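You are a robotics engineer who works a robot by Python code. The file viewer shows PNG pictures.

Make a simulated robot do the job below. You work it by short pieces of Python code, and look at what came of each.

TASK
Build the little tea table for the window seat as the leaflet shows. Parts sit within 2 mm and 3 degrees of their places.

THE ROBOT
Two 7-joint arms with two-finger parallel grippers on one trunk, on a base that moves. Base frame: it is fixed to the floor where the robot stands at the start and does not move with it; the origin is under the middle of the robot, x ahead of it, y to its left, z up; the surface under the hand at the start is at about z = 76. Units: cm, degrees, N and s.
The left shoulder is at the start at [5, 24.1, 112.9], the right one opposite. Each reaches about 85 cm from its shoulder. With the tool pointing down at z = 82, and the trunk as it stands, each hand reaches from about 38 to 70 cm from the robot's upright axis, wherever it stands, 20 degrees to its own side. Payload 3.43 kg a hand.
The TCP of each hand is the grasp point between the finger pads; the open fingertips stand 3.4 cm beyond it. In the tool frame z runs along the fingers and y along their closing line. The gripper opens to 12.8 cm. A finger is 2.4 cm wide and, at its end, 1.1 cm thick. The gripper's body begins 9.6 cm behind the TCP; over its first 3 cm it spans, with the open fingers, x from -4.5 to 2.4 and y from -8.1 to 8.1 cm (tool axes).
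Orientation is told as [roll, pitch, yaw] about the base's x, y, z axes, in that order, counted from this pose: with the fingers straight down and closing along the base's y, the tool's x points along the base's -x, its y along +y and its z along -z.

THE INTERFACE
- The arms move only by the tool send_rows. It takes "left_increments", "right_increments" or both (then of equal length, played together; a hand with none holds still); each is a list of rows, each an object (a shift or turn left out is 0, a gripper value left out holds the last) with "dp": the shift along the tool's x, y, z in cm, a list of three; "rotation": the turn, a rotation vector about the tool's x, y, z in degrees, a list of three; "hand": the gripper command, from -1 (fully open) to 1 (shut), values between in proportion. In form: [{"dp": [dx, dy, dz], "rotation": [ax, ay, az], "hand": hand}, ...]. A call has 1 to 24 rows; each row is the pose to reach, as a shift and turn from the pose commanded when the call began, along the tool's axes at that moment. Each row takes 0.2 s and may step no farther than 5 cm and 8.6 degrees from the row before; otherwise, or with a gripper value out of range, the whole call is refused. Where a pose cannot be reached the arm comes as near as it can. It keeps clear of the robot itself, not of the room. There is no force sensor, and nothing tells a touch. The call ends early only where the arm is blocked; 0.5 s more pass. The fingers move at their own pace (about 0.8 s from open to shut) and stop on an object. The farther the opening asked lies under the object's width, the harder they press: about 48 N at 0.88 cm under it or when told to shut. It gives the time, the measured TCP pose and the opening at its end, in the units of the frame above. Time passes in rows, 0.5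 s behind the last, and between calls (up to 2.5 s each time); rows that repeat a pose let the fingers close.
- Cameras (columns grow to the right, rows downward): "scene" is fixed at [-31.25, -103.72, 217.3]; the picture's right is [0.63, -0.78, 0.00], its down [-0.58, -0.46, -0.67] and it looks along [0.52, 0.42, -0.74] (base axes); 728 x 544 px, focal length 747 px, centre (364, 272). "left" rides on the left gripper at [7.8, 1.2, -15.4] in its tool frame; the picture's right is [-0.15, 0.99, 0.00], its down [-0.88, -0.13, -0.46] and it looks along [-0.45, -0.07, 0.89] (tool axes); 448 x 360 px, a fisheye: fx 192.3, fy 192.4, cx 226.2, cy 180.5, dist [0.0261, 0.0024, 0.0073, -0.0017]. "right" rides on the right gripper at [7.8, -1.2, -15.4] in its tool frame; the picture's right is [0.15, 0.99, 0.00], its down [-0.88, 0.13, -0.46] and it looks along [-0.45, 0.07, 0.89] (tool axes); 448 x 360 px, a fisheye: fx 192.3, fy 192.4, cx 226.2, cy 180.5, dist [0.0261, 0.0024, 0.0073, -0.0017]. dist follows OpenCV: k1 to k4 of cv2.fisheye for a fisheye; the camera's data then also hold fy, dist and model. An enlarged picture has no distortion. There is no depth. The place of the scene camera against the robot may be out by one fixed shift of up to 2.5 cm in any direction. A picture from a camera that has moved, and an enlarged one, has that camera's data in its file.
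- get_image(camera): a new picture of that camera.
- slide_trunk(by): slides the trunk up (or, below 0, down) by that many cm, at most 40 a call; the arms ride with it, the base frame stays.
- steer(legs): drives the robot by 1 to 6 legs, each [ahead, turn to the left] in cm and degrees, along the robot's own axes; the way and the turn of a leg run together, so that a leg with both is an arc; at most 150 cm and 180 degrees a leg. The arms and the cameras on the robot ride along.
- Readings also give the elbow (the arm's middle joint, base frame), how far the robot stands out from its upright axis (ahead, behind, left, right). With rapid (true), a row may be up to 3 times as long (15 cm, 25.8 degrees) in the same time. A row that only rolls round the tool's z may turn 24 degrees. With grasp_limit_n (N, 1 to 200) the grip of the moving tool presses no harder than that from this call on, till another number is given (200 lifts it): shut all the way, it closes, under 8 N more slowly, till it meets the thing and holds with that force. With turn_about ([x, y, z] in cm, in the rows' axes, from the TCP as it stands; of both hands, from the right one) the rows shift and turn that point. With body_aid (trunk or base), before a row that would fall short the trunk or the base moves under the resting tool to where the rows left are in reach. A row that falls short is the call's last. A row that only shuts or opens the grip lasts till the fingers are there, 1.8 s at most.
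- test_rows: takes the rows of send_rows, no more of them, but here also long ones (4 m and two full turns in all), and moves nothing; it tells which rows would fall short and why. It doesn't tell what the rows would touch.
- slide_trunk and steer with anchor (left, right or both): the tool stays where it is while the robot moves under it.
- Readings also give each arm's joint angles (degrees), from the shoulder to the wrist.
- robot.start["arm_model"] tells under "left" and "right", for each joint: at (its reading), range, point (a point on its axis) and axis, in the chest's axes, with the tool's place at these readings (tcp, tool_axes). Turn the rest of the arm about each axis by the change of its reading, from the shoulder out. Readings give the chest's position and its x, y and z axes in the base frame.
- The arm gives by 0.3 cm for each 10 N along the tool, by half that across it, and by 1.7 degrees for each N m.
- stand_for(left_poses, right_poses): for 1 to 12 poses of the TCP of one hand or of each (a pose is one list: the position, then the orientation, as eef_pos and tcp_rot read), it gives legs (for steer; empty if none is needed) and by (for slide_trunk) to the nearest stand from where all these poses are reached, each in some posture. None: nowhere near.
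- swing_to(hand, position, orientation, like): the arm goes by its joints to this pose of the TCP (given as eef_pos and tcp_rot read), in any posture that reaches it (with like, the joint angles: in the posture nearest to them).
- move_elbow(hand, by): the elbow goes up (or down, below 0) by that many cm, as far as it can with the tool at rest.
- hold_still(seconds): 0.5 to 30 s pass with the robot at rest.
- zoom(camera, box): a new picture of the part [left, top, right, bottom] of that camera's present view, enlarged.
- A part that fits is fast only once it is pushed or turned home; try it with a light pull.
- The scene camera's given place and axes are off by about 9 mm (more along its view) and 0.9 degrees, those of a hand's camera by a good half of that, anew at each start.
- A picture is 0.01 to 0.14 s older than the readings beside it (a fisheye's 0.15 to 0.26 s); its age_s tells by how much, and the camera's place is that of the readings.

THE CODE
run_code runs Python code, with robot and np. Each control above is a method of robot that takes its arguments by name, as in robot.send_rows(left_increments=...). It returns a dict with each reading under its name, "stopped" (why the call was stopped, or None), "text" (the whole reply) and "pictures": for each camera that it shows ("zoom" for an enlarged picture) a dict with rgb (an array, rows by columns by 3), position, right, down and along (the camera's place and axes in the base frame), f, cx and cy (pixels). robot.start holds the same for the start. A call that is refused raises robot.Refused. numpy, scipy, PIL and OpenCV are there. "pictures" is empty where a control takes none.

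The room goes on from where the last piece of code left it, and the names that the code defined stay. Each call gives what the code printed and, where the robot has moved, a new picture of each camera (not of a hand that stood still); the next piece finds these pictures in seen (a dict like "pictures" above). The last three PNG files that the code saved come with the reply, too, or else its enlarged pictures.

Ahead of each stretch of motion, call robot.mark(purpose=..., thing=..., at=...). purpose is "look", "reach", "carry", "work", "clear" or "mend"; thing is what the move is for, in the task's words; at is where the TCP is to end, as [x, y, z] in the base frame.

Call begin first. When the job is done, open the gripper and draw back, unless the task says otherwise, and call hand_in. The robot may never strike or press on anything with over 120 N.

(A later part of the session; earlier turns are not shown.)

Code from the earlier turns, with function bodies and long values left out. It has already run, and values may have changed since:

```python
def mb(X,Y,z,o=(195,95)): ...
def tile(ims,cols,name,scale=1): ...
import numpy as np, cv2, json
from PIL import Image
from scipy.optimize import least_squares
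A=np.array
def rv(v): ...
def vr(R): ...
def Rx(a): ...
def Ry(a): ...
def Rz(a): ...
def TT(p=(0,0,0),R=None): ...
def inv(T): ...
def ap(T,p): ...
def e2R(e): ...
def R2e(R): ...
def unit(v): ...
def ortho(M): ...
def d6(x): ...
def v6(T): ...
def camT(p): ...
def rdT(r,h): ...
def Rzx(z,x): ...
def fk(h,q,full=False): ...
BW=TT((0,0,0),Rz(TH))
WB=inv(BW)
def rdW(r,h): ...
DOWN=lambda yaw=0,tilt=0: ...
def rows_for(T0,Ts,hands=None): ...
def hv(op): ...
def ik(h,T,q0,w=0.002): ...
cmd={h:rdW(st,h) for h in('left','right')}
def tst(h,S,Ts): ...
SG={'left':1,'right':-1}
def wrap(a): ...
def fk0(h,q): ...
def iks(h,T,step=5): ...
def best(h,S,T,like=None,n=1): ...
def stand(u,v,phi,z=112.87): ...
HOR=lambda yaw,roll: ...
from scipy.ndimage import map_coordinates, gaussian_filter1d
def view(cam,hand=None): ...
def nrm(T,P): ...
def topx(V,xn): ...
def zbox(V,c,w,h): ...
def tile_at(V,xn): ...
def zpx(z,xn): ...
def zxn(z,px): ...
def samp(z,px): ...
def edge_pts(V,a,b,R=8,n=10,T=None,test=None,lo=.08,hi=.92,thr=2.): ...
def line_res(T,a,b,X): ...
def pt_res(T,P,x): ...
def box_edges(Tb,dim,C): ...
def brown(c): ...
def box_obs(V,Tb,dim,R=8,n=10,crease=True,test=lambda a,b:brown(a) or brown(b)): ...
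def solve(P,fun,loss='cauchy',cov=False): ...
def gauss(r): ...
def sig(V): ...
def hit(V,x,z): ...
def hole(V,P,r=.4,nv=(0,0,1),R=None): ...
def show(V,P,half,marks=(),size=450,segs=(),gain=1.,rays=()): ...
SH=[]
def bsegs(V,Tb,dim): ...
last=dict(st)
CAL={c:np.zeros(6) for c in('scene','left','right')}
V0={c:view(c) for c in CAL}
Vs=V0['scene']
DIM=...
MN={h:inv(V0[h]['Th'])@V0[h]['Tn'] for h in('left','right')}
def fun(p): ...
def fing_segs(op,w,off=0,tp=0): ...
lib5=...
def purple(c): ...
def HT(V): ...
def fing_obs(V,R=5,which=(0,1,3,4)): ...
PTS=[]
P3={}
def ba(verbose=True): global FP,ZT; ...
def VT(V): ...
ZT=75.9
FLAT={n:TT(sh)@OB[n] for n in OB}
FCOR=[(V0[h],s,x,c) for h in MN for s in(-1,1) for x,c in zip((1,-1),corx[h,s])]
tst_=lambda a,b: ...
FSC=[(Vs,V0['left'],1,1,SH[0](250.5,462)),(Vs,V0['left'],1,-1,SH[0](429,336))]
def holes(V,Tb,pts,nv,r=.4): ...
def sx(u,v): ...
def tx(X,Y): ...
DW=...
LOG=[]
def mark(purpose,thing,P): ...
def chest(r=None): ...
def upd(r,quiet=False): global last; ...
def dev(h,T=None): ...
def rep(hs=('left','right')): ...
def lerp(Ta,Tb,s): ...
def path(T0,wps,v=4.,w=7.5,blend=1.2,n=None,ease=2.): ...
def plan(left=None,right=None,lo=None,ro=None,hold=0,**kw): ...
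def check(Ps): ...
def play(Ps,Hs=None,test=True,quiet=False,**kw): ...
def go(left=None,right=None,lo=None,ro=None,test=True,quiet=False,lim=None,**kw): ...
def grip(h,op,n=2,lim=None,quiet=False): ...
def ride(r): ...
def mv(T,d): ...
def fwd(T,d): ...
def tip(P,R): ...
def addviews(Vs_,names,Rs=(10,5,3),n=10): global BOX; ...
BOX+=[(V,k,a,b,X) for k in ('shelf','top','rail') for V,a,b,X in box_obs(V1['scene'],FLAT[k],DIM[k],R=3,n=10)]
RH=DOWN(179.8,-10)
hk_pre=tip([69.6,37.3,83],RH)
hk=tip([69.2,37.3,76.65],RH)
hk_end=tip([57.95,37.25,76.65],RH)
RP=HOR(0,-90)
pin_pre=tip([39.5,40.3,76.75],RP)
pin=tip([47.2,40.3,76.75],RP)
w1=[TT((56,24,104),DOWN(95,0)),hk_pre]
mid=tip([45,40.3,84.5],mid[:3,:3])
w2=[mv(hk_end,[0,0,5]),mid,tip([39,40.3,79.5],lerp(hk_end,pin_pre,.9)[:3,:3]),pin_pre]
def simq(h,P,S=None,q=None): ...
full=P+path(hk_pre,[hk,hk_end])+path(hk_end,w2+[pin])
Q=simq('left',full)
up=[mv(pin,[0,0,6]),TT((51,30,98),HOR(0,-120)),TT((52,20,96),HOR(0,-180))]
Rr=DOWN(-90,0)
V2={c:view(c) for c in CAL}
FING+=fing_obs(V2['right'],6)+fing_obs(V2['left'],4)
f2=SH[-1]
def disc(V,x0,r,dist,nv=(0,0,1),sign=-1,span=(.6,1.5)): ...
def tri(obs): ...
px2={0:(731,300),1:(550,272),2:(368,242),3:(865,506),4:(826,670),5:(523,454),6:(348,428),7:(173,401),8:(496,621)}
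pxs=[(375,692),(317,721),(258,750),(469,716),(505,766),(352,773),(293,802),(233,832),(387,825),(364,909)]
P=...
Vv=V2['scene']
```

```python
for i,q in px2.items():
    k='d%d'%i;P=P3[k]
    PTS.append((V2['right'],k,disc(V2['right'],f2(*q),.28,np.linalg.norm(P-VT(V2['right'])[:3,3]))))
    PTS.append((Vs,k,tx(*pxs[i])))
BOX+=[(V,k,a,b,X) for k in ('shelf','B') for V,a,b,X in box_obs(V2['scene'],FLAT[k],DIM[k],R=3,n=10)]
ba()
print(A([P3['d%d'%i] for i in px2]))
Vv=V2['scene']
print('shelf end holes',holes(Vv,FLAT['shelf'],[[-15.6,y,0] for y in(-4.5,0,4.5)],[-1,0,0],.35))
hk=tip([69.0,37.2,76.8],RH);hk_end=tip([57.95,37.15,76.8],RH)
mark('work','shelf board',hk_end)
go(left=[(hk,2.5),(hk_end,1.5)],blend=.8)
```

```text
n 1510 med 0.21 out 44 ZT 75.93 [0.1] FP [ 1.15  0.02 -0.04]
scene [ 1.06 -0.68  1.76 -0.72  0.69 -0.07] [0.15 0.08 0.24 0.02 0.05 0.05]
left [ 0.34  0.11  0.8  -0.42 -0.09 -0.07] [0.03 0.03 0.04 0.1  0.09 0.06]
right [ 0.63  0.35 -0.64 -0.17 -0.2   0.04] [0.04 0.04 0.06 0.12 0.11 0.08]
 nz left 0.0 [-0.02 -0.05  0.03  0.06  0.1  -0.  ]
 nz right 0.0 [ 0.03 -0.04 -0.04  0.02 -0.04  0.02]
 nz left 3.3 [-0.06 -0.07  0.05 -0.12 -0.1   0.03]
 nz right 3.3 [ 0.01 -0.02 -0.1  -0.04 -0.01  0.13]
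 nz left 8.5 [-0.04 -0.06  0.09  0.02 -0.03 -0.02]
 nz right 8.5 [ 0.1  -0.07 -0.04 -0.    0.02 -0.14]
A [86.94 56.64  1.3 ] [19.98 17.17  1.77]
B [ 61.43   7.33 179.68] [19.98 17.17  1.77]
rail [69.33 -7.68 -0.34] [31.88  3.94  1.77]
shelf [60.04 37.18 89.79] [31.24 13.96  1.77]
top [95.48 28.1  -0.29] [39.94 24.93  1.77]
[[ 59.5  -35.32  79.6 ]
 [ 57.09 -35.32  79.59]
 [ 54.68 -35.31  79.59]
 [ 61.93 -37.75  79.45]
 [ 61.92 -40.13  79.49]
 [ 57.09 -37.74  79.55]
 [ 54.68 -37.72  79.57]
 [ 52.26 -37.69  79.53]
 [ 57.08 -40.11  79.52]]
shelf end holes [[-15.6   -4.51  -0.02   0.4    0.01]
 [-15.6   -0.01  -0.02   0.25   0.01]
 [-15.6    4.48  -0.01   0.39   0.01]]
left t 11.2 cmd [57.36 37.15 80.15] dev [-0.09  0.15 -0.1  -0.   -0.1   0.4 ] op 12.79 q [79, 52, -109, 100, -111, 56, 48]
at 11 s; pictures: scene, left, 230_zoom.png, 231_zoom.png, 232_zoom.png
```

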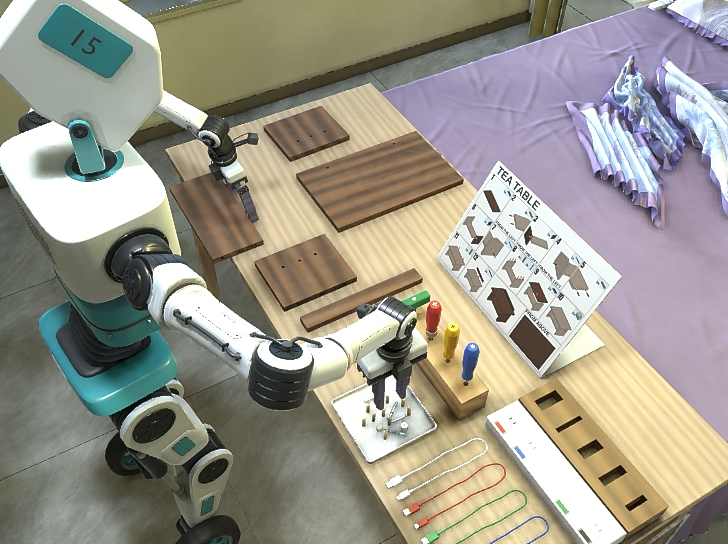

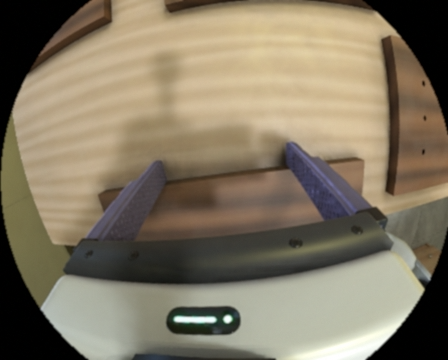

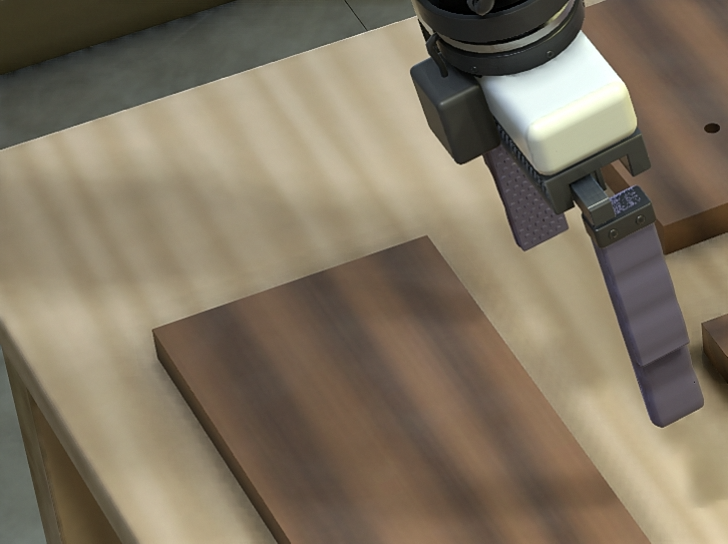

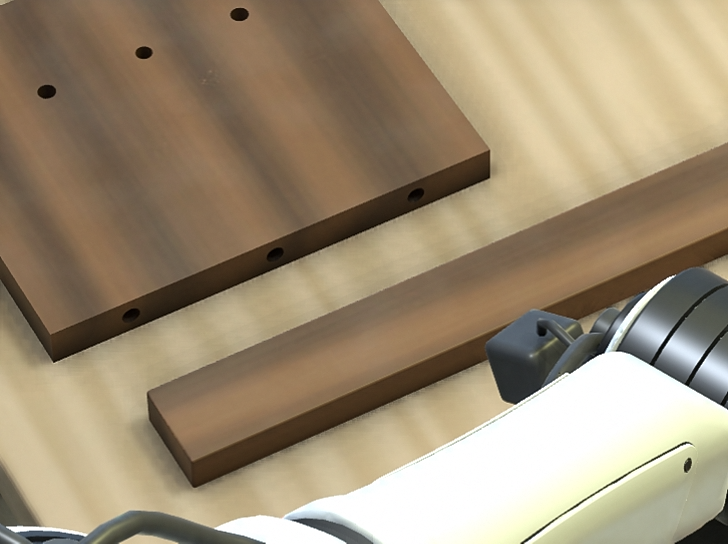

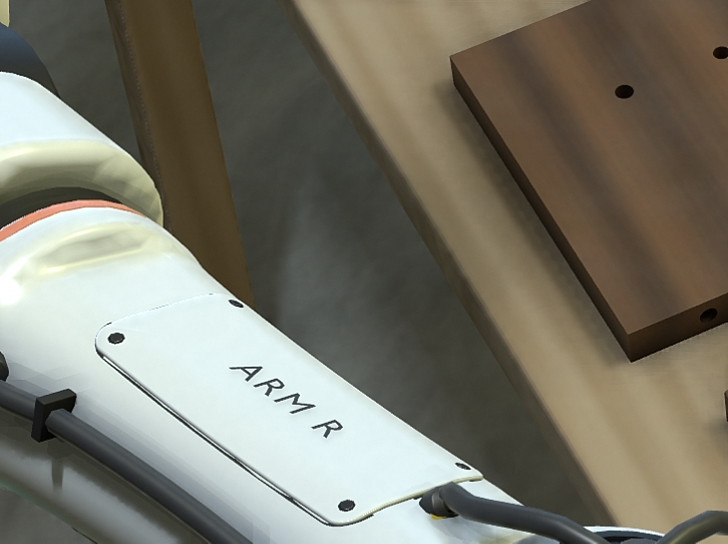

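```python
lib7=r'''
def Z(box,cam='scene'):
    if not Z.saved: Image.new('RGB',(8,8)).save('x.png');Z.saved=True
    return robot.zoom(camera=cam,box=[float(b) for b in box])['pictures']['zoom']
Z.saved=False
def views(*cams):
    Z.saved=False;SH.clear();return [view(c) for c in cams]
BIAS=A([.04,.04,.035])    # dark boards look this much smaller than they are
def fitparts(Vs_,T0,parts,Rs=(12,6,3),prior=(1,1,1,3,3,3),n=12,test=None,crease=True,verbose=True):
    """pose of a rigid group of boards; parts: list of (pose in the group, size)"""
    T=T0.copy()
    for R in Rs:
        ob=[(VT(V),sig(V),ap(Tp,a*(d-BIAS)),ap(Tp,b*(d-BIAS)),X,V) for V in Vs_ for Tp,d in parts for V,a,b,X in box_obs(V,T@Tp,d-BIAS,R=R,n=n,test=test or tst_,crease=crease)]
        def fun(p):
            Tb=TT(T0[:3,3]+p['x'][:3],rv(p['x'][3:])@T0[:3,:3])
            return [gauss(p['x']/prior)]+[line_res(C,ap(Tb,a),ap(Tb,b),X)/s for C,s,a,b,X,V in ob]
        p,sd,r=solve({'x':np.r_[T[:3,3]-T0[:3,3],vr(T[:3,:3]@T0[:3,:3].T)]},fun)
        T=TT(T0[:3,3]+p['x'][:3],rv(p['x'][3:])@T0[:3,:3])
    if verbose:print('fit',[V['cam'] for V in Vs_],'n',len(r)-6,'in',(np.abs(r[6:])<2).sum(),'med',np.median(np.abs(r[6:])).round(2),'pos',T[:3,3],'d',p['x'],'sd',sd['x'])
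    fitparts.ob=ob;return T
def fitbox(Vs_,T0,n_,**kw): return fitparts(Vs_,T0,[(np.eye(4),SZ[n_])],**kw)
FLATP=(2,2,.01,.01,.01,4)
def swing(h,T,like):
    Tb=BW@T;r=robot.swing_to(hand=h,position=[float(x) for x in Tb[:3,3]],orientation=[float(x) for x in R2e(Tb[:3,:3])],like=[float(x) for x in like[:7]])
    cmd[h]=T.copy();upd(r);rep([h])
def qnow(h): return A(last[h+'_joint angles'])
def jline(h,q0,q1,n=8):
    for s in np.linspace(0,1,n):
        T,e,w=fk0(h,q0[:7]+s*(q1[:7]-q0[:7]));T=chest()@T;print('  tip',ap(T,[0,0,3.4]).round(1),'dir',T[:3,2],'elbow',ap(chest(),e).round(0),'wrist',ap(chest(),w).round(0))
'''
open('lib.py','a').write(lib7);exec(lib7)
SZ=dict(shelf=A([31.3,14,1.8]),A=A([20,17.2,1.8]),B=A([20,17.2,1.8]),top=A([40,25,1.8]),rail=A([31.95,4,1.8]))
Vs3,Vl3=views('scene','left')
Tsh=fitbox([Vs3,Vl3],mv(FLAT['shelf'],[-10.5,0,0]),'shelf',prior=FLATP,Rs=(20,8,3));print(v6(Tsh))
Tup=tip([55,38,86],DOWN(179.8,-20))
q0=best('left',chest(),Tup,qnow('left'));print(q0)
for Tm in [tip([42,41,86],Ry(20)@RP),tip([38,41,80],Ry(8)@RP)]:
    Q=iks('left',inv(chest())@Tm,15);Q=Q[(Q[:,8]>24)&(Q[:,5]<0)&(Q[:,1]<90)];print(Q.round(0))
    q1=best('left',chest(),Tm,A([-5,55,-65,90,-100,-70,70]));print(q1);jline('left',q0,q1)
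```

```text
fit ['scene', 'left'] n 67 in 64 med 0.32 pos [49.59 37.21 76.82] d [ 0.05  0.03  0.01 -0.01  0.    0.3 ] sd [0.   0.01 0.01 0.01 0.01 0.03]
[49.59 37.21 76.82 -0.    0.   90.09]
[  85.71   68.73 -106.51  122.31 -119.48   60.97   54.31   17.96   52.31   -1.54   21.69]
[[ -55.   -0.   29.  130.   92.  -30. -166.  -19.   25.  -19.    6.]
 [ -61.   12.   22.  130.  101.  -17. -170.  -20.   31.  -16.    2.]
 [ -66.   24.   17.  130.  154.   -5.  143.  -20.   37.  -13.    0.]
 [  29.   88. -114.  130.  -78.  -67.   45.    6.   55.   -3.   14.]]
[  28.87   88.17 -114.35  130.    -78.09  -67.33   45.04    5.64   55.04   -2.86   14.  ]
  tip [55. 38. 86.] dir [ 0.34 -0.   -0.94] elbow [ 25.  58. 120.] wrist [ 46.  38. 111.]
  tip [51.3 30.7 82.5] dir [ 0.31 -0.3  -0.9 ] elbow [ 23.  58. 119.] wrist [ 43.  39. 107.]
  tip [48.4 25.  82. ] dir [ 0.33 -0.53 -0.78] elbow [ 21.  59. 118.] wrist [ 39.  39. 103.]
  tip [47.  22.2 83.3] dir [ 0.43 -0.66 -0.61] elbow [ 19.  59. 117.] wrist [ 35.  40. 100.]
  tip [46.8 22.6 84.8] dir [ 0.59 -0.66 -0.47] elbow [ 17.  59. 117.] wrist [31. 40. 97.]
  tip [46.7 26.3 85.7] dir [ 0.76 -0.53 -0.37] elbow [ 16.  59. 117.] wrist [26. 41. 96.]
  tip [45.4 32.8 85.9] dir [ 0.89 -0.3  -0.34] elbow [ 14.  59. 118.] wrist [21. 41. 95.]
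  tip [42. 41. 86.] dir [ 0.94 -0.   -0.34] elbow [ 13.  59. 119.] wrist [17. 41. 95.]
[[ -55.    4.   21.  105.  150.  -40.  132.  -19.   27.  -19.   11.]
 [ -60.   27.    4.  105. -161.  -37.   93.  -18.   38.  -15.    3.]
 [ -60.   39.   -6.  105. -139.  -43.   77.  -15.   43.  -14.    6.]
 [ -56.   50.  -18.  105. -123.  -52.   66.  -11.   48.  -13.   10.]
 [ -47.   61.  -35.  105. -111.  -63.   60.   -6.   51.  -12.   19.]
 [ -27.   68.  -63.  105. -101.  -75.   56.   -0.   52.  -12.   39.]
 [   6.   70. -103.  105.  -91.  -87.   55.    6.   53.  -12.   28.]
 [  32.   64. -137.  105.  -83.  -99.   55.   12.   51.  -13.   10.]]
[-16.44  69.89 -75.59 104.88 -97.5  -78.67  55.38   1.95  52.56 -12.11  36.33]
  tip [55. 38. 86.] dir [ 0.34 -0.   -0.94] elbow [ 25.  58. 120.] wrist [ 46.  38. 111.]
  tip [53.4 30.3 81.4] dir [ 0.34 -0.31 -0.89] elbow [ 24.  58. 117.] wrist [ 44.  39. 105.]
  tip [51.8 24.6 79.5] dir [ 0.39 -0.54 -0.75] elbow [ 23.  58. 114.] wrist [ 41.  39. 100.]
  tip [50.7 22.  79.1] dir [ 0.51 -0.65 -0.57] elbow [ 21.  57. 112.] wrist [37. 39. 94.]
  tip [49.7 22.9 79.1] dir [ 0.67 -0.63 -0.4 ] elbow [ 18.  57. 110.] wrist [32. 40. 90.]
  tip [47.9 27.  79. ] dir [ 0.83 -0.49 -0.28] elbow [ 15.  57. 109.] wrist [26. 40. 87.]
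  tip [44.1 33.4 79.1] dir [ 0.94 -0.27 -0.2 ] elbow [ 12.  56. 109.] wrist [19. 41. 84.]
  tip [38. 41. 80.] dir [ 0.99  0.   -0.14] elbow [  9.  56. 110.] wrist [11. 41. 84.]
at 11 s; pictures: x.png
```

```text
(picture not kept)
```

```python
Tup=tip([56,40,91],DOWN(179.8,-18));Tm=tip([41,41,87.5],Ry(12)@RP)
q0=best('left',chest(),Tup,qnow('left'));q1=best('left',chest(),Tm,A([-15,65,-65,120,-95,-65,55]));print(q1);jline('left',q0,q1,6)
mark('reach','shelf board',pin)
go(left=[mv(hk_end,[.8,0,4]),Tup],lo=[(.25,4.6)])
swing('left',Tm,q1)
pin_pre=tip([40.8,40.2,76.85],RP);pin=tip([47.25,40.2,76.85],RP)
w=[tip([39.5,40.5,80],Ry(3)@RP),pin_pre]
full=path(cmd['left'],w+[pin]);print(check({'left':full}))
for u,v,yaw in[(53,22,0),(53,26,0),(55,22,-10),(53,18,-20),(54,14,-30)]:
  for roll in(0,-180):
    z=94.65 if roll==0 else 88.65
    up=[mv(pin,[0,0,8]),TT((52,33,98),HOR(yaw/2,-90+(roll+90)*.5)),TT((u,v,z+3),HOR(yaw,roll)),TT((u,v,z),HOR(yaw,roll))]
    print(u,v,yaw,roll,check({'left':full+path(pin,up)})[0][:330])
```

```text
[-36.87  83.94 -50.77 125.77 -89.35 -71.76  48.28   3.12  54.78  -4.61  18.23]
  tip [56. 40. 91.] dir [ 0.31 -0.   -0.95] elbow [ 24.  58. 121.] wrist [ 48.  40. 117.]
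  tip [53.7 29.4 85.1] dir [ 0.36 -0.41 -0.84] elbow [ 22.  58. 117.] wrist [ 44.  41. 108.]
  tip [51.5 24.1 84.3] dir [ 0.5  -0.62 -0.6 ] elbow [ 18.  58. 115.] wrist [ 38.  41. 101.]
  tip [49.9 25.4 85.2] dir [ 0.71 -0.58 -0.39] elbow [ 14.  58. 114.] wrist [31. 41. 96.]
  tip [46.9 31.9 86. ] dir [ 0.9  -0.34 -0.27] elbow [ 12.  58. 115.] wrist [23. 41. 93.]
  tip [41.  41.  87.5] dir [ 0.98 -0.   -0.21] elbow [ 10.  58. 117.] wrist [15. 41. 93.]
left t 12.7 cmd [54.95 40.   94.23] dev [-0.16  0.01  0.05 -0.19  0.2   0.14] op 4.57 q [94, 70, -104, 120, -107, 67, 46]
left t 17.5 cmd [37.67 41.   88.21] dev [ 0.01  0.08  0.03  0.1   0.1  -0.1 ] op 4.57 q [-39, 84, -48, 126, -89, -71, 48]
['every row is in reach']
53 22 0 0 every row is in reach
53 22 0 -180 every row is in reach
53 26 0 0 every row is in reach
53 26 0 -180 every row is in reach
55 22 -10 0 every row is in reach
55 22 -10 -180 every row is in reach
53 18 -20 0 every row is in reach
53 18 -20 -180 every row is in reach
54 14 -30 0 every row is in reach
54 14 -30 -180 every row is in reach
at 17 s; pictures: scene, left
```

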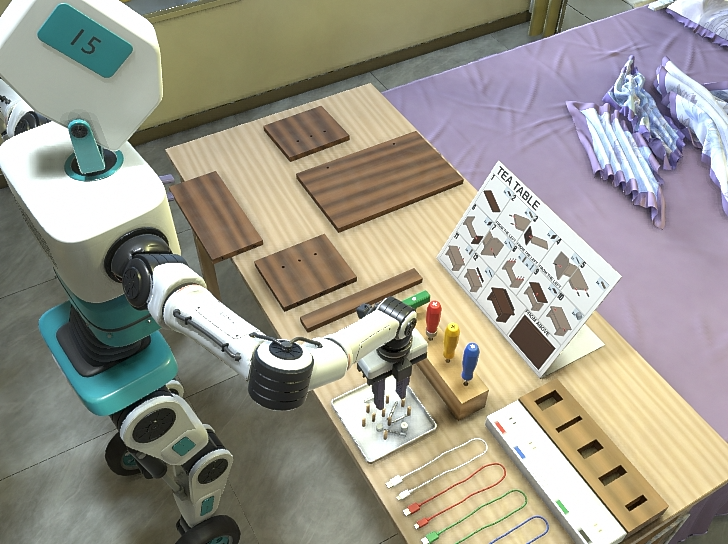

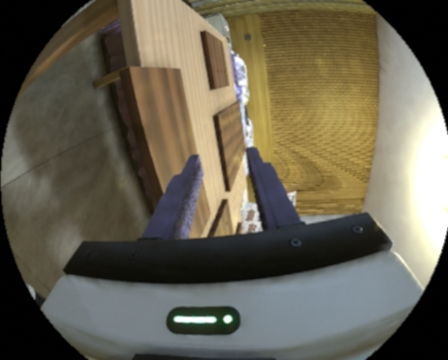

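```python
lib8=r'''
def mount(s):
    p=A([7.76,1.16*s,-15.35]);z=-unit(p);x=unit([-1.16*s,7.76,0]);return TT(p,np.c_[x,np.cross(z,x),z])
MN={'left':mount(1),'right':mount(-1)}
def upd(r,quiet=False):
    global last
    last={**last,**{k:v for k,v in r.items() if k!='pictures'}}
    last['hc']={h:WB@camT(p)@inv(MN[h]) for h,p in r.get('pictures',{}).items() if h in MN}
    LOG.append((last,{h:cmd[h].copy() for h in cmd}))
    if r.get('stopped'):print('STOPPED',r['stopped'],'|',r['text'][:500])
def rep(hs=('left','right')):
    for h in hs:print(h[0].upper(),'t',last['time_s'],'tip',ap(cmd[h],[0,0,3.4]),'dev',dev(h),'cam',dev(h,last['hc'][h]) if h in last['hc'] else '','op',last[h+'_opening'],'q',np.round(last[h+'_joint angles']).astype(int).tolist())
'''
MNo=dict(MN);open('lib.py','a').write(lib8);exec(lib8)
for h in MN:print(v6(inv(MNo[h])@MN[h]))
Vs4,Vl4=views('scene','left')
FLAT['shelf_2']=Tsh
BOX+=[(V,'shelf_2',a,b,X) for V,a,b,X in box_obs(Vs4,Tsh,DIM['shelf'],R=3,n=10)]
FING+=fing_obs(Vl4,6)
addviews([Vl4],['shelf_2','top','A'],Rs=(10,4))
pin_pre=tip([41.3,40.2,76.85],RP)
go(left=[tip([39.8,40.5,80],Ry(3)@RP),pin_pre],v=3)
Vl5,=views('left')
X=edge_pts(Vl5,[47.6,44,ZT-1.2],[47.6,60,ZT-1.2],20,4)
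tile([show(Vl5,A([45,40,76.]),9,size=700,segs=bsegs(Vl5,FLAT['shelf_2'],DIM['shelf'])+[([47.7,0,ZT],[47.7,60,ZT])],gain=1.4)],1,'b.png')
```

```text
[ 0.12 -0.04 -0.09  0.14 -0.04  0.12]
[ 0.04  0.14  0.04  0.15 -0.03 -0.2 ]
n 1735 med 0.2 out 45 ZT 75.91 [0.07] FP [ 1.15  0.04 -0.01]
scene [ 1.01 -0.64  1.68 -0.71  0.72 -0.04] [0.14 0.07 0.22 0.02 0.05 0.05]
left [ 0.27  0.2   0.86 -0.44 -0.18 -0.13] [0.03 0.03 0.04 0.09 0.08 0.05]
right [ 0.6   0.25 -0.7  -0.23 -0.2   0.18] [0.04 0.04 0.05 0.11 0.11 0.07]
 nz left 0.0 [ 0.06  0.07 -0.   -0.06  0.12  0.04]
 nz right 0.0 [-0.04  0.01 -0.02  0.1  -0.02 -0.06]
 nz left 3.3 [ 0.02  0.04  0.02 -0.24 -0.08  0.07]
 nz right 3.3 [-0.06  0.02 -0.08  0.02  0.01  0.05]
 nz left 8.5 [ 0.11  0.02  0.09 -0.09 -0.02  0.02]
 nz left 17.5 [-0.13 -0.03 -0.08  0.2  -0.06 -0.03]
 nz right 8.5 [ 0.02 -0.03 -0.   -0.01 -0.01 -0.16]
A [87.01 56.66  1.26] [19.99 17.18  1.77]
B [ 61.46   7.33 179.64] [19.99 17.18  1.77]
rail [69.36 -7.69 -0.37] [31.9   3.95  1.77]
shelf [60.09 37.21 89.75] [31.27 13.97  1.77]
shelf_2 [49.55 37.25 90.01] [31.27 13.97  1.77]
top [95.55 28.1  -0.33] [39.97 24.95  1.77]
L t 19.6 tip [41.3  40.2  76.85] dev [-0.03  0.11  0.04 -0.1   0.2  -0.1 ] cam  op 4.57 q [-24, 54, -54, 88, -112, -72, 64]
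at 20 s; pictures: scene, left, x.png, b.png
```

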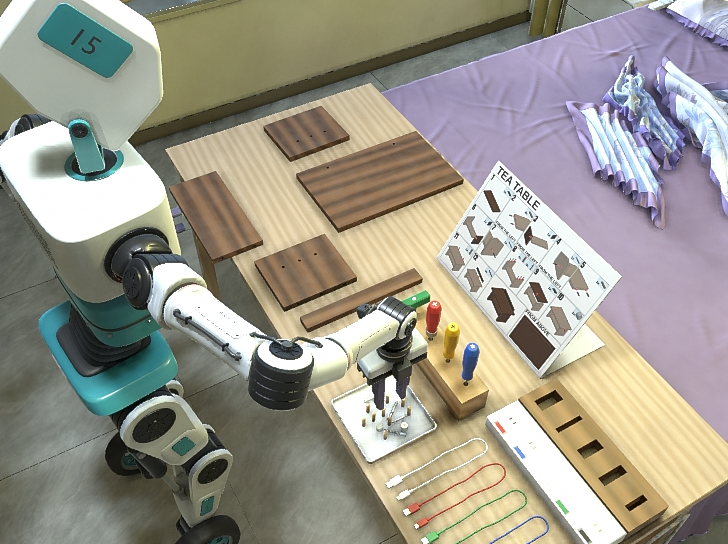

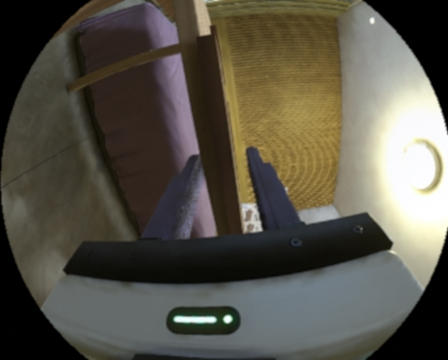

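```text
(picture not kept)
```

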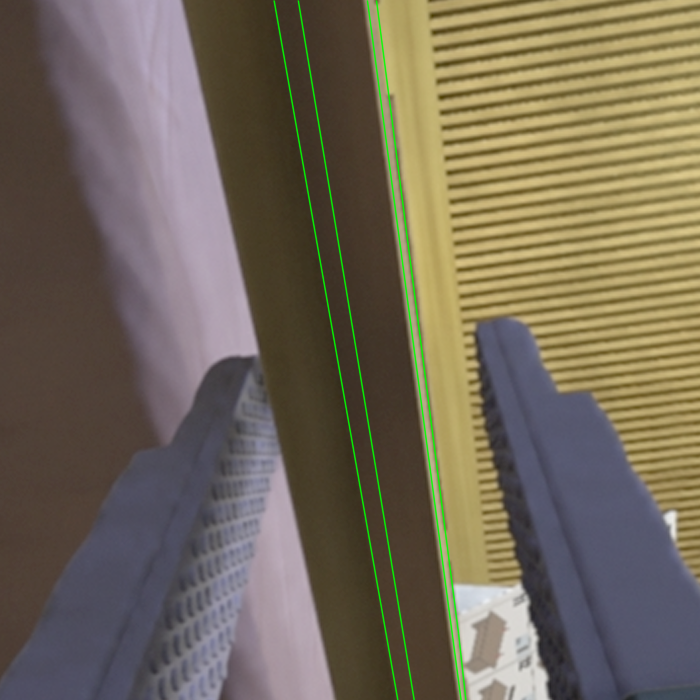

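```python
pin=tip([47.15,40.2,76.8],RP)
go(left=pin,v=2)
grip('left',0,n=3)
for u in(53,62):print(check(plan(right=[tip([57,-25,105],Rr),tip([u,19.5,113],DOWN(-70,0)),tip([u,19.5,108],DOWN(-70,0))])[0]))
mark('carry','shelf board',tip([55.1,19.5,94.6],HOR(0,0)))
go(left=mv(pin,[0,0,5]),v=2)
Vs5,Vl5=views('scene','left')
T=fitbox([Vs5],mv(FLAT['shelf_2'],[0,0,5]),'shelf',Rs=(15,6,3));print(v6(inv(cmd['left'])@T))
```

```text
L t 21.1 tip [47.15 40.2  76.8 ] dev [ 0.02  0.05  0.06 -0.1   0.2  -0.1 ] cam  op 4.57 q [-18, 52, -53, 88, -110, -64, 63]
L t 22.2 tip [47.15 40.2  76.8 ] dev [ 0.03  0.04  0.08 -0.1   0.1  -0.  ] cam  op 1.77 q [-18, 52, -53, 88, -110, -64, 63]
['right hand would fall short: row 14, 15, 16, 17, 18, 19, 20, 21 (row 14: joint 1, 2 at its end (1 is at the shoulder); short by 3.3 cm and 2.0 degrees; another posture of the arm reaches the last pose; with body_aid the robot looks for a place from which the rows are in reach)']
['right hand would fall short: row 13, 14, 15, 16, 17, 18, 19, 20, 21 (row 13: joint 1, 2 at its end (1 is at the shoulder); short by 0.7 cm and 0.0 degrees; another posture of the arm reaches the last pose; with body_aid the robot looks for a place from which the rows are in reach)']
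L t 23.5 tip [47.15 40.2  81.8 ] dev [ 0.04 -0.04  0.11  0.2   0.5  -0.1 ] cam  op 1.77 q [-22, 60, -50, 101, -104, -63, 56]
fit ['scene'] n 55 in 55 med 0.08 pos [49.52 37.22 81.62] d [-0.03 -0.03 -0.17  0.28  0.56  0.04] sd [0.03 0.11 0.11 0.05 0.1  0.04]
[ -2.98  -0.18   5.77 -89.44  -0.18   0.26]
at 24 s; pictures: scene, left, x.png
```

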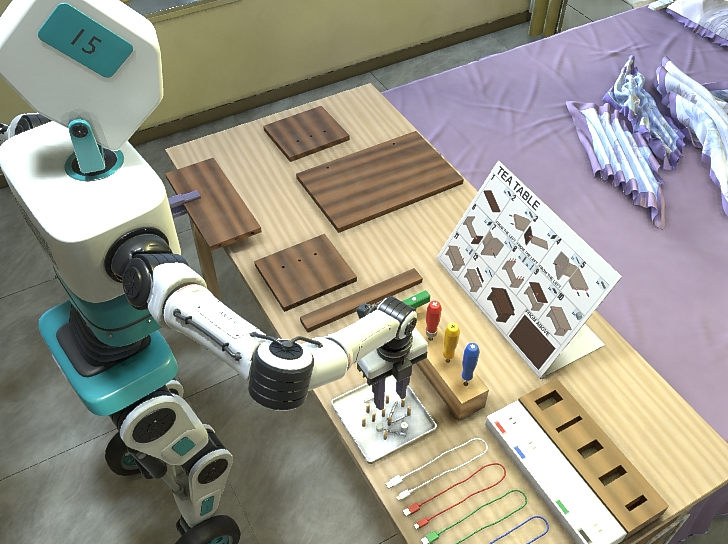

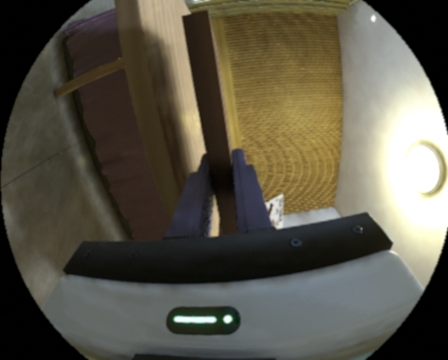

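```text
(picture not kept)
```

```python
def fam(h,T,step=15,S=None):
    Q=iks(h,inv(chest() if S is None else S)@T,step);Q=Q[((Q[:,8]*SG[h]>22)|(Q[:,7]>25))];return Q
np.set_printoptions(precision=0)
for T in(cmd['right'],tip([62,19.5,108],DOWN(-70,0)),tip([53,19.5,108],DOWN(-70,0)),tip([57.5,19.5,119],DOWN(-70,0))):
    Q=fam('right',T);print(Q[Q[:,5]>0]);print()
np.set_printoptions(precision=2)
```

```text
[[  56.  -10.   71.  103.  121.  107. -165.   31.  -21.  -17.    7.]
 [  68.  -13.   83.  103.  111.   96. -170.   34.  -19.  -11.    2.]
 [ 112.    0.  129.  103.   72.   49. -171.   34.  -26.   10.    1.]
 [ 120.    8.  138.  103.   58.   39. -164.   32.  -30.   14.    8.]
 [ 127.   17.  146.  103.   37.   30. -150.   29.  -34.   16.    1.]
 [  11.   84.  -22.  103.  -98.   80.  -67.    8.  -55.   -3.   35.]
 [  -1.   73.   -1.  103. -107.   92.  -70.    7.  -54.   -9.   23.]
 [   1.   61.    7.  103. -117.  103.  -74.    7.  -51.  -15.   12.]
 [   4.   50.   14.  103. -128.  113.  -81.    8.  -48.  -19.    2.]
 [ -41.  142.  -21.  103.  -27.   27.  -99.   22.  -44.   17.    5.]
 [ -36.  131.  -14.  103.  -51.   35.  -81.   18.  -48.   15.   16.]
 [ -32.  120.   -8.  103.  -68.   45.  -72.   15.  -51.   12.   27.]
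 [ -30.  108.    0.  103.  -79.   57.  -68.   12.  -54.    7.   36.]
 [ -39.   97.   18.  103.  -89.   68.  -66.    9.  -55.    2.   27.]]

[[ 128.  -21. -138.   49.  -21.   80.  -56.   28.  -12.   17.    2.]
 [ 124.  -17. -126.   49.  -36.   83.  -51.   30.  -14.   15.    6.]
 [ 118.  -14. -114.   49.  -50.   87.  -46.   32.  -15.   13.    9.]
 [ 112.  -12. -101.   49.  -63.   93.  -43.   33.  -16.   11.   11.]
 [ 106.  -12.  -89.   49.  -77.   99.  -40.   34.  -16.    8.   11.]
 [ 100.  -12.  -76.   49.  -90.  105.  -40.   34.  -16.    5.   10.]
 [  94.  -14.  -64.   49. -104.  111.  -41.   34.  -15.    3.    4.]]

[[ 134.  -13. -121.   73.  -34.   73.  -38.   27.  -16.   20.   10.]
 [ 126.   -9. -110.   73.  -48.   79.  -30.   30.  -17.   17.   14.]
 [ 118.   -7.  -99.   73.  -60.   87.  -25.   32.  -18.   14.   16.]
 [ 109.   -6.  -88.   73.  -72.   95.  -21.   34.  -19.   10.   17.]
 [ 100.   -7.  -77.   73.  -84.  104.  -19.   35.  -18.    6.   11.]
 [  91.  -10.  -66.   73.  -96.  113.  -19.   35.  -17.    2.    2.]]

[[ 134.  -17. -118.   46.  -33.   96.  -48.   27.  -14.   20.    6.]
 [ 128.  -14. -105.   46.  -46.   99.  -44.   28.  -14.   18.    9.]
 [ 123.  -14.  -93.   46.  -59.  104.  -40.   30.  -15.   16.    9.]
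 [ 117.  -14.  -81.   46.  -73.  109.  -38.   31.  -15.   14.    6.]]
at 24 s; pictures: none, as the robot has not moved
```

```python
G_sh=TT((-2.98,0,5.77),Rx(-90))     # shelf in the left tool frame
def lpose(u,v,yaw,roll,zb=None):
    R=HOR(yaw,roll);return TT(A([u,v,(ZT if zb is None else zb)+15.65])-R@G_sh[:3,3],R)
for u,v,yaw in[(58,-18,-45),(58,-18,-60),(60,-17,-35),(58,-18,-75)]:
  for roll in(0,-180):
    Tt=lpose(u,v,yaw,roll);up=[mv(cmd['left'],[2,-2,8]),TT((52,22,103),HOR(yaw/2,-90+(roll+90)*.6)),mv(Tt,[0,0,5]),Tt]
    P=path(cmd['left'],up);print(u,v,yaw,roll,len(P),check({'left':P})[0][:300],simq('left',P)[-1].round(0))
for T in(tip([58,-18,108],DOWN(-90,0)),tip([58,-18,120],DOWN(-90,0)),tip([58,-18,128],DOWN(-90,0))):
    Q=fam('right',T);print(Q[Q[:,5]>0].round(0));print()
```

```text
58 -18 -45 0 22 every row is in reach [ 26.   7. -83.  98. -56. -32. -98.  19.  26. -28.  30.]
58 -18 -45 -180 23 every row is in reach [  8.   2. -66.  87. -87. -13.  96.  10.  23. -31.  25.]
58 -18 -60 0 23 every row is in reach [ 39.  13. -87.  96. -64. -16. -75.  24.  29. -24.  36.]
58 -18 -60 -180 23 every row is in reach [ 18.   7. -65.  84. -32.   6.  51.  15.  26. -29.  30.]
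60 -17 -35 0 22 every row is in reach [  17.    1.  -77.   95.  -62.  -37. -103.   15.   23.  -30.   24.]
60 -17 -35 -180 22 every row is in reach [ 16.   0. -79.  84. -79. -35.  96.  14.  22. -30.  23.]
58 -18 -75 0 23 every row is in reach [ 23.   5. -54.  86. -78.  30. -80.  18.  25. -28.  28.]
58 -18 -75 -180 23 every row is in reach [ 20.   3. -53.  74. -64.  34.  81.  17.  24. -29.  26.]
[[ 150.   47. -142.  111.  -55.   78.  -40.   17.  -46.   18.    5.]
 [ 136.   55. -122.  111.  -65.   89.  -34.   19.  -49.   13.   25.]
 [ 115.   59.  -95.  111.  -72.  100.  -30.   21.  -50.    7.   15.]
 [  92.   57.  -67.  111.  -80.  112.  -26.   23.  -49.    1.    3.]
 [ -22.  144.   24.  111.  -45.   68.  -49.   16.  -42.   23.    3.]
 [ -30.  133.   38.  111.  -55.   78.  -40.   17.  -46.   18.   14.]
 [ -44.  125.   58.  111.  -65.   89.  -34.   19.  -49.   13.   22.]
 [ -65.  121.   85.  111.  -72.  100.  -30.   21.  -50.    7.    1.]]

[[ 158.   41. -137.   96.  -45.   94.  -47.   15.  -44.   22.   10.]
 [ 146.   48. -118.   96.  -54.  102.  -39.   18.  -46.   18.   13.]
 [ 129.   51.  -96.   96.  -62.  112.  -33.   21.  -47.   13.    3.]
 [ -22.  139.   43.   96.  -45.   94.  -47.   15.  -44.   22.    8.]
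 [ -34.  132.   62.   96.  -54.  102.  -39.   18.  -46.   18.   13.]
 [ -51.  129.   84.   96.  -62.  112.  -33.   21.  -47.   13.    3.]]

[[ 160.   36. -134.   82.  -41.  105.  -51.   15.  -41.   24.   10.]
 [ 149.   41. -116.   82.  -50.  112.  -44.   18.  -43.   21.    3.]
 [ -20.  144.   46.   82.  -41.  105.  -51.   15.  -41.   24.    3.]
 [ -31.  139.   64.   82.  -50.  112.  -44.   18.  -43.   21.    3.]]
at 24 s; pictures: scene
```

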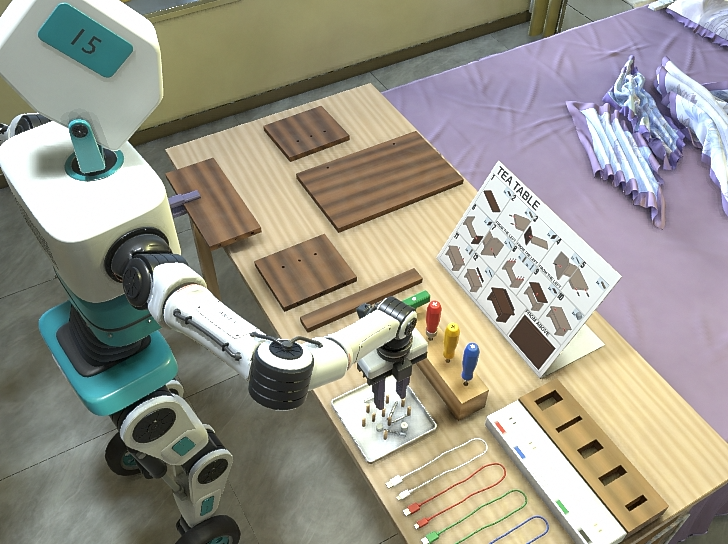

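```python
Tt=lpose(59,-16.5,-35,0,ZT-.1)
mark('carry','shelf board',Tt)
go(left=[mv(cmd['left'],[2,-2,9]),TT((52,20,103),HOR(-17,-40)),mv(Tt,[0,1,6]),(Tt,1.8)])
Vs6,Vr6,Vl6=views('scene','right','left')
Tsh=fitbox([Vs6,Vr6],cmd['left']@G_sh,'shelf',Rs=(15,6,3));print(v6(inv(cmd['left'])@Tsh),Tsh[:3,:3])
print(holes(Vs6,Tsh,[[15.65,y,0] for y in(-4.5,0,4.5)],[1,0,0],.35))
tile([show(Vs6,ap(Tsh,[10,0,0]),12,size=600,segs=bsegs(Vs6,Tsh,SZ['shelf']))],1,'b.png')
```

```text
L t 28.4 tip [ 57.06 -15.14  94.44] dev [ 0.07 -0.02 -0.07 -0.   -0.2  -0.2 ] cam  op 1.77 q [22, 3, -83, 97, -62, -42, -99]
fit ['scene', 'right'] n 59 in 57 med 0.38 pos [ 58.91 -16.66  91.84] d [-0.09 -0.16  0.39 -0.44 -0.4  -0.48] sd [0.03 0.05 0.08 0.07 0.04 0.1 ]
[ -2.59   0.19   5.79 -90.48   0.56   0.35] [[-0.01 -0.81 -0.58]
 [ 0.01  0.58 -0.81]
 [ 1.   -0.01  0.  ]]
[[15.65 -4.49  0.01  0.4   0.01]
 [15.65 -0.    0.01  0.25  0.  ]
 [15.65  4.48  0.02  0.4   0.  ]]
at 28 s; pictures: scene, left, x.png, b.png
```

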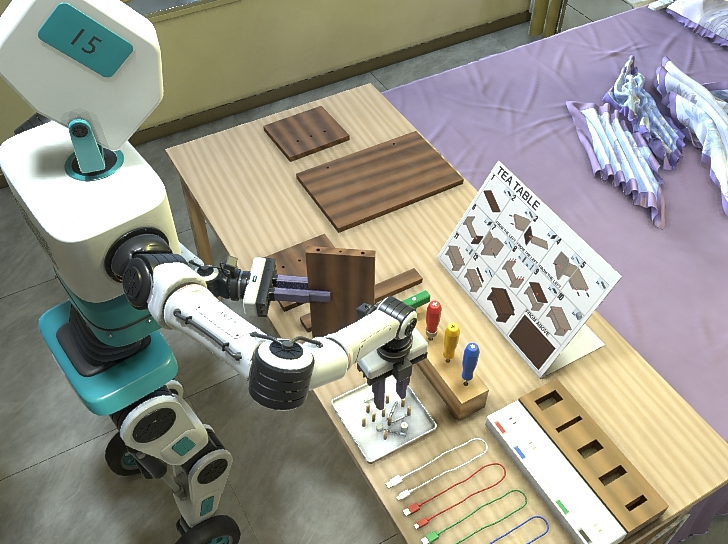

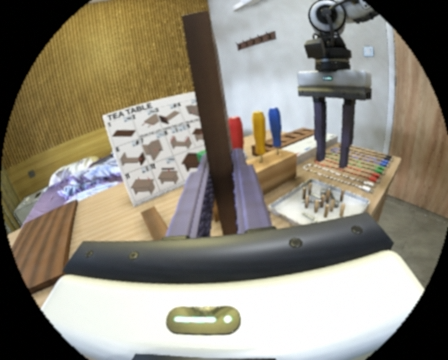

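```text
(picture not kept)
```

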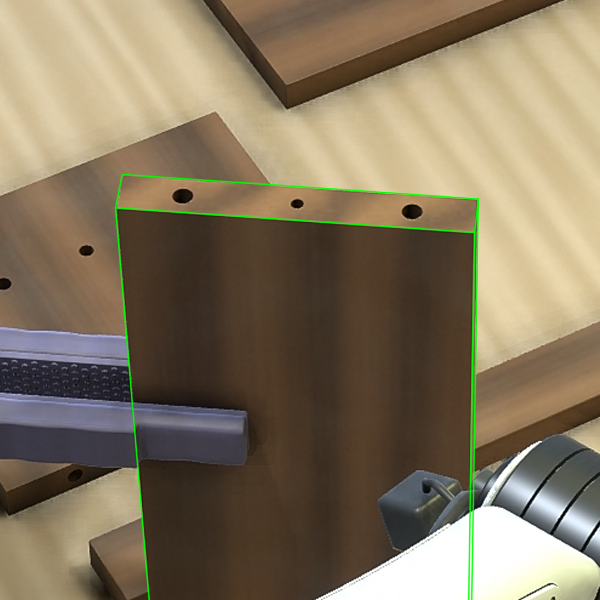

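```python
lib9=r'''
def lerpT(Ts): 
    T=Ts[0]
    for i,x in enumerate(Ts[1:]):T=lerp(T,x,1/(i+2))
    return T
def Hest(V): return lerp(V['Th'],HT(V),.5)
def CM(h): return MN[h]@d6(CAL[h])
def VT(V):
    if V['cam']=='scene':return V['Tn']@d6(CAL['scene'])
    if 'T' in V:return V['T']@CM(V['cam'])
    if 'nz' in V:return HT(V)@d6(V['nz'])@CM(V['cam'])
    return Hest(V)@CM(V['cam'])
def HP(V): return VT(V)@inv(CM(V['cam']))
def fitparts(Vs_,T0,parts,Rs=(12,6,3),prior=(1,1,1,3,3,3),n=12,test=None,crease=True,verbose=True,nz=(.04,.04,.04,.07,.07,.07),extra=None):
    """pose of a rigid group of boards; parts: list of (pose in the group, size); also refines the hands' poses"""
    T=T0.copy();hv_=[V for V in Vs_ if V['cam']!='scene'];x0={i:np.zeros(6) for i in range(len(hv_))};nz=A(nz)
    for R in Rs:
        ob=[(V,ap(Tp,a*(d-BIAS)),ap(Tp,b*(d-BIAS)),X) for V in Vs_ for Tp,d in parts for V,a,b,X in box_obs(V,T@Tp,d-BIAS,R=R,n=n,test=test or tst_,crease=crease)]
        def fun(p):
            Tb=TT(T0[:3,3]+p['x'][:3],rv(p['x'][3:])@T0[:3,:3]);C={id(V):Hest(V)@d6(p[i])@CM(V['cam']) for i,V in enumerate(hv_)}
            Cs=V0['scene']['Tn']@d6(CAL['scene'])
            return [gauss(p['x']/prior)]+[gauss(p[i]/nz) for i in x0]+[line_res(C.get(id(V),Cs),ap(Tb,a),ap(Tb,b),X)/sig(V) for V,a,b,X in ob]+(extra(Tb,C) if extra else [])
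        p,sd,r=solve({'x':np.r_[T[:3,3]-T0[:3,3],vr(T[:3,:3]@T0[:3,:3].T)],**x0},fun);x0={i:p[i] for i in x0}
        T=TT(T0[:3,3]+p['x'][:3],rv(p['x'][3:])@T0[:3,:3])
        for i,V in enumerate(hv_):V['T']=Hest(V)@d6(p[i])
    r=r[6+6*len(hv_):]
    if verbose:print('fit',[(V['cam'],sum(len(o[3]) for o in ob if o[0] is V)) for V in Vs_],'in',(np.abs(r)<2).sum(),'med',np.median(np.abs(r)).round(2),'pos',T[:3,3],'d',p['x'],'sd',sd['x'],*[x0[i] for i in x0])
    fitparts.ob=ob;return T
def onplane(V,x,P,n):
    T=VT(V);d=T[:3,:3]@[*x,1];return T[:3,3]+d*((A(P)-T[:3,3])@n)/(d@A(n))
'''
open('lib.py','a').write(lib9);exec(lib9)
Tsh=fitbox([Vs6,Vl6],lpose(59,-16.5,-35,0)@G_sh,'shelf',Rs=(8,4),prior=(1,1,.05,1,1,2))
G_sh=inv(HP(Vl6))@Tsh;print(v6(G_sh))
Pd=A([54.68,-42.53,79.53]);RD=DOWN(-90,0)
mark('reach','dowel',tip(Pd-[0,0,.9],RD))
go(right=tip(Pd+[0,0,1.3],RD),ro=1.6,v=3,hold=1)
Vs7,Vr7,Vl7=views('scene','right','left')
print(dev('right',HT(Vr7)))
tile([show(Vr7,Pd,5,size=600,marks=[Pd]+[P3['d%d'%i] for i in range(9)]),show(Vs7,Pd,4,size=600,marks=[Pd]),show(Vl7,Pd,6,size=600,marks=[Pd])],3,'b.png')
```

```text
fit [('scene', 45), ('left', 24)] in 59 med 0.42 pos [ 59.03 -16.4   91.63] d [ 0.03  0.1   0.07 -0.1  -0.44 -0.2 ] sd [0.04 0.08 0.1  0.08 0.05 0.07] [ 0.08 -0.1  -0.03  0.    0.01 -0.04]
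[ -2.92   0.     5.66 -89.94   0.03   0.28]
R t 29.6 tip [ 54.68 -42.53  80.83] dev [ 0.19  0.06 -0.19  0.2   0.1   0.2 ] cam  op 1.61 q [-36, 96, 4, 100, -90, 58, -70]
[ 0.12 -0.1  -0.22  0.09  0.01  0.19]
at 30 s; pictures: scene, right, left, x.png, b.png
```

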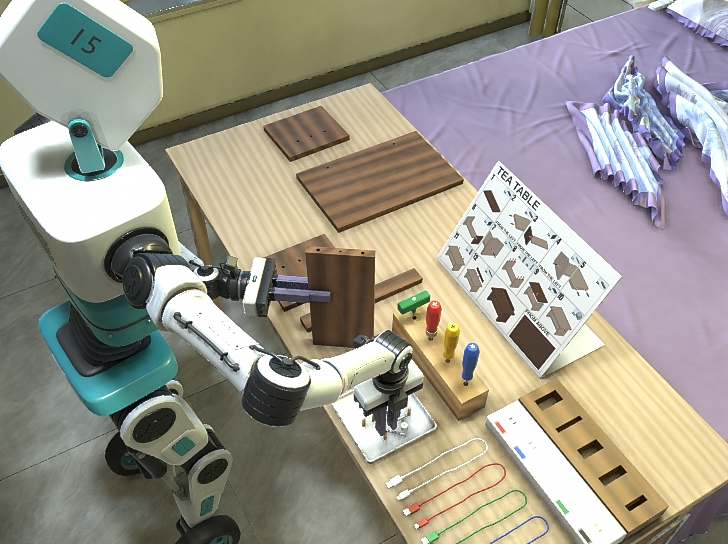

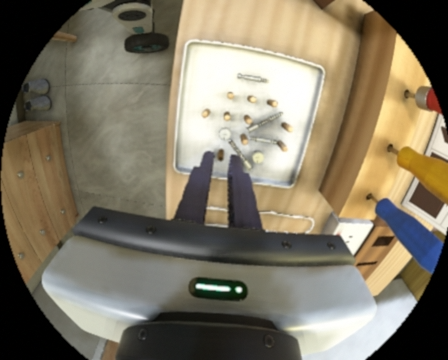

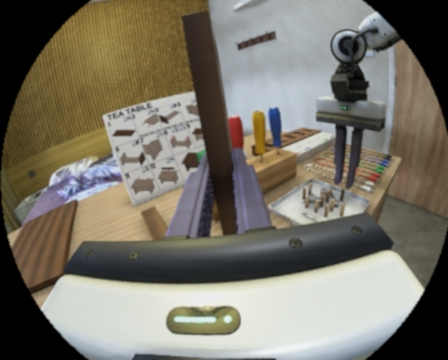

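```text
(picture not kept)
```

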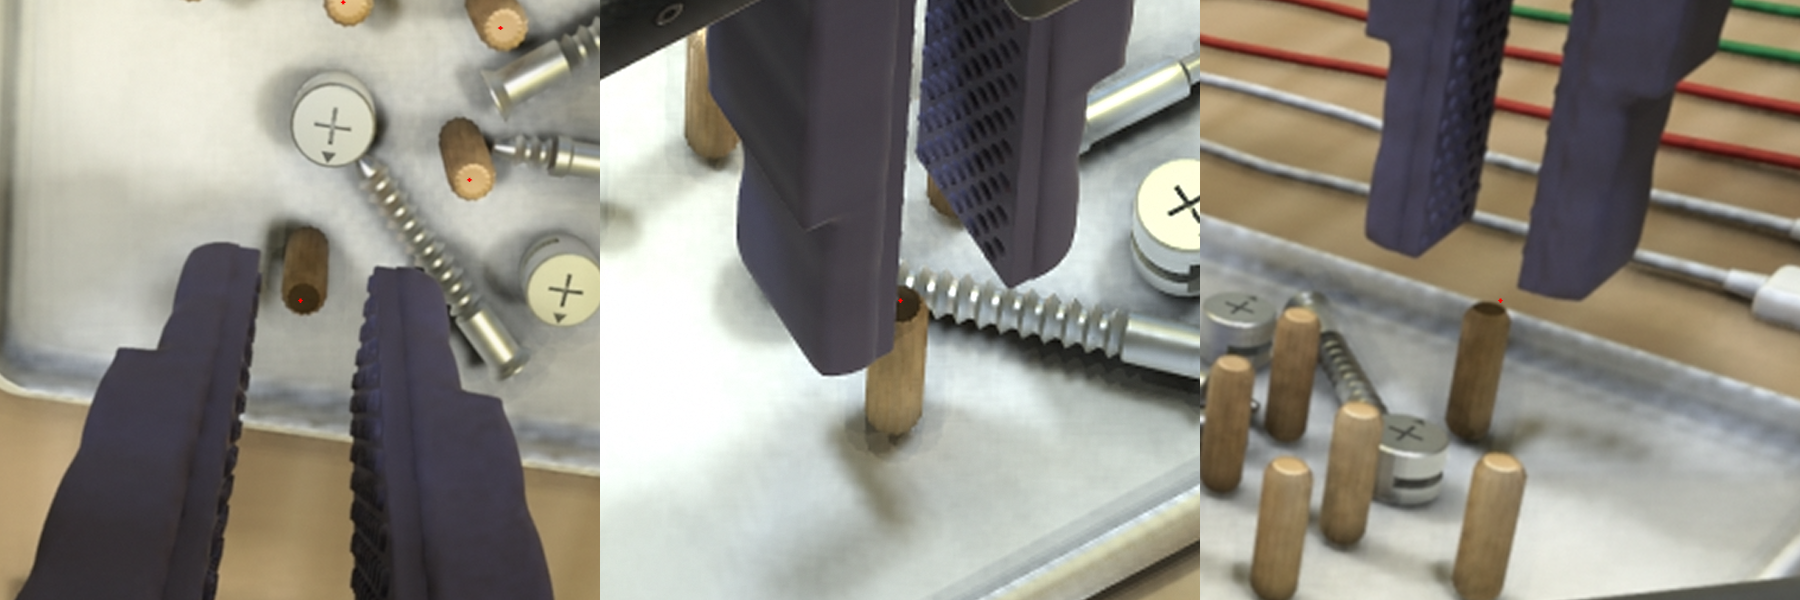

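```python
f_r,f_s,f_l=SH
src=lib5.replace("HT(V)@d6(p['n',k])","Hest(V)@d6(p['n',k])").replace("S=fing_segs(V['op'],*FP);Th=HT(V)","S=fing_segs(V['op'],*FP);Th=HP(V)").replace("BOX=[];PTS=[];FING=[];FCOR=[];FSC=[];P3={};FLAT={}","")
src=src[:src.index('def VT(V)')]+'''
def VT(V):
    if V['cam']=='scene':return V['Tn']@d6(CAL['scene'])
    if 'T' in V:return V['T']@CM(V['cam'])
    return Hest(V)@d6(V.get('nz',np.zeros(6)))@CM(V['cam'])
'''
open('lib.py','a').write(src);exec(src);NZ=A([.05,.05,.05,.08,.08,.08])
P3['d9']=Pd
for i in range(9):
    k='d%d'%i;P=P3[k];PTS.append((Vr7,k,disc(Vr7,nrm(VT(Vr7),P),.28,np.linalg.norm(P-VT(Vr7)[:3,3]))))
PTS+=[(Vr7,'d9',f_r(302.5,298)),(Vs7,'d9',f_s(304,303)),(Vs,'d9',tx(*pxs[9])),(Vl7,'d9',f_l(288,309)),(Vl7,'d8',f_l(99,314)),(Vl7,'d5',f_l(32,363)),(Vl7,'d6',f_l(159,410)),(Vl7,'d7',f_l(300,462)),(Vl7,'d2',f_l(89,465))]
PTS+=[(Vr7,'c0',f_r(332.5,126)),(Vr7,'c1',f_r(566,290.5)),(V2['right'],'c0',f2(349,558)),(V2['right'],'c1',f2(624,744)),(Vs,'c0',tx(328,877)),(Vs,'c1',tx(476,871)),(Vl7,'c0',f_l(207,432)),(Vl7,'c1',f_l(41,306))]
FSC+=[(Vs7,Vr7,1,-1,f_s(410,288))]
FCOR+=[(Vr7,-1,1,f_r(259,249)),(Vr7,1,1,f_r(375,267))]
print(ap(HP(Vr7),[-1.15,.84,3.4]),[pt_res(VT(o[0]),P3[o[1]],o[2]).round(4) for o in PTS[-17:]])
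ba()
print(A([P3['d%d'%i] for i in range(10)]),P3['c0'],P3['c1'])
print('dowel in tool',ap(inv(HP(Vr7)),P3['d9']),'hand-cmd',dev('right',HP(Vr7)))
```

```text
[ 55.68 -43.69  80.62] [array([-0.,  0.]), array([-0., -0.]), array([-0., -0.]), array([ 0., -0.]), array([ 0.01, -0.  ]), array([ 0.01, -0.  ]), array([ 0.01, -0.  ]), array([ 0.01, -0.  ]), array([ 0.01, -0.  ]), array([-0.,  0.]), array([-0.  ,  0.01]), array([0., 0.]), array([0., 0.]), array([ 0., -0.]), array([ 0., -0.]), array([ 0.  , -0.01]), array([ 0.  , -0.01])]
n 1805 med 0.21 out 48 ZT 75.95 [0.05] FP [ 1.16  0.06 -0.02]
scene [ 1.09 -0.67  1.48 -0.7   0.68 -0.06] [0.09 0.06 0.14 0.02 0.03 0.03]
left [ 0.25  0.19  0.79 -0.46 -0.12 -0.18] [0.02 0.02 0.03 0.05 0.05 0.04]
right [ 0.61  0.23 -0.8  -0.29 -0.22  0.17] [0.03 0.03 0.04 0.07 0.07 0.05]
 nz left 0.0 [ 0.04  0.05 -0.01 -0.02  0.08  0.02]
 nz right 0.0 [-0.01 -0.02 -0.01  0.01 -0.02 -0.01]
 nz left 3.3 [ 0.02  0.04 -0.04 -0.12 -0.06  0.03]
 nz right 3.3 [-0.05 -0.   -0.02  0.04  0.02  0.04]
 nz left 8.5 [ 0.09 -0.02  0.07 -0.06  0.02  0.01]
 nz left 17.5 [-0.12 -0.05 -0.04  0.21 -0.04 -0.04]
 nz right 8.5 [ 0.03  0.04  0.07  0.01  0.02 -0.05]
 nz right 29.6 [ 0.07 -0.03 -0.05 -0.02 -0.02 -0.03]
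 nz left 29.6 [ 0.03  0.06 -0.   -0.01 -0.   -0.04]
A [86.98 56.77  1.3 ] [20.01 17.2   1.77]
B [ 61.43   7.36 179.68] [20.01 17.2   1.77]
rail [69.34 -7.67 -0.33] [31.93  3.95  1.77]
shelf [60.04 37.27 89.79] [31.31 13.98  1.77]
shelf_2 [49.49 37.31 90.05] [31.31 13.98  1.77]
top [95.53 28.17 -0.29] [40.01 24.98  1.77]
[[ 59.57 -35.26  79.43]
 [ 57.16 -35.25  79.4 ]
 [ 54.74 -35.23  79.38]
 [ 62.01 -37.7   79.31]
 [ 61.99 -40.09  79.35]
 [ 57.17 -37.68  79.36]
 [ 54.73 -37.65  79.38]
 [ 52.31 -37.63  79.38]
 [ 57.13 -40.07  79.39]
 [ 54.7  -42.5   79.38]] [ 54.83 -39.97  77.63] [ 59.48 -42.33  77.62]
dowel in tool [-0.02 -0.1   4.69] hand-cmd [ 0.13  0.04 -0.15  0.12  0.04  0.22]
at 30 s; pictures: 365_zoom.png, 366_zoom.png, 367_zoom.png
```

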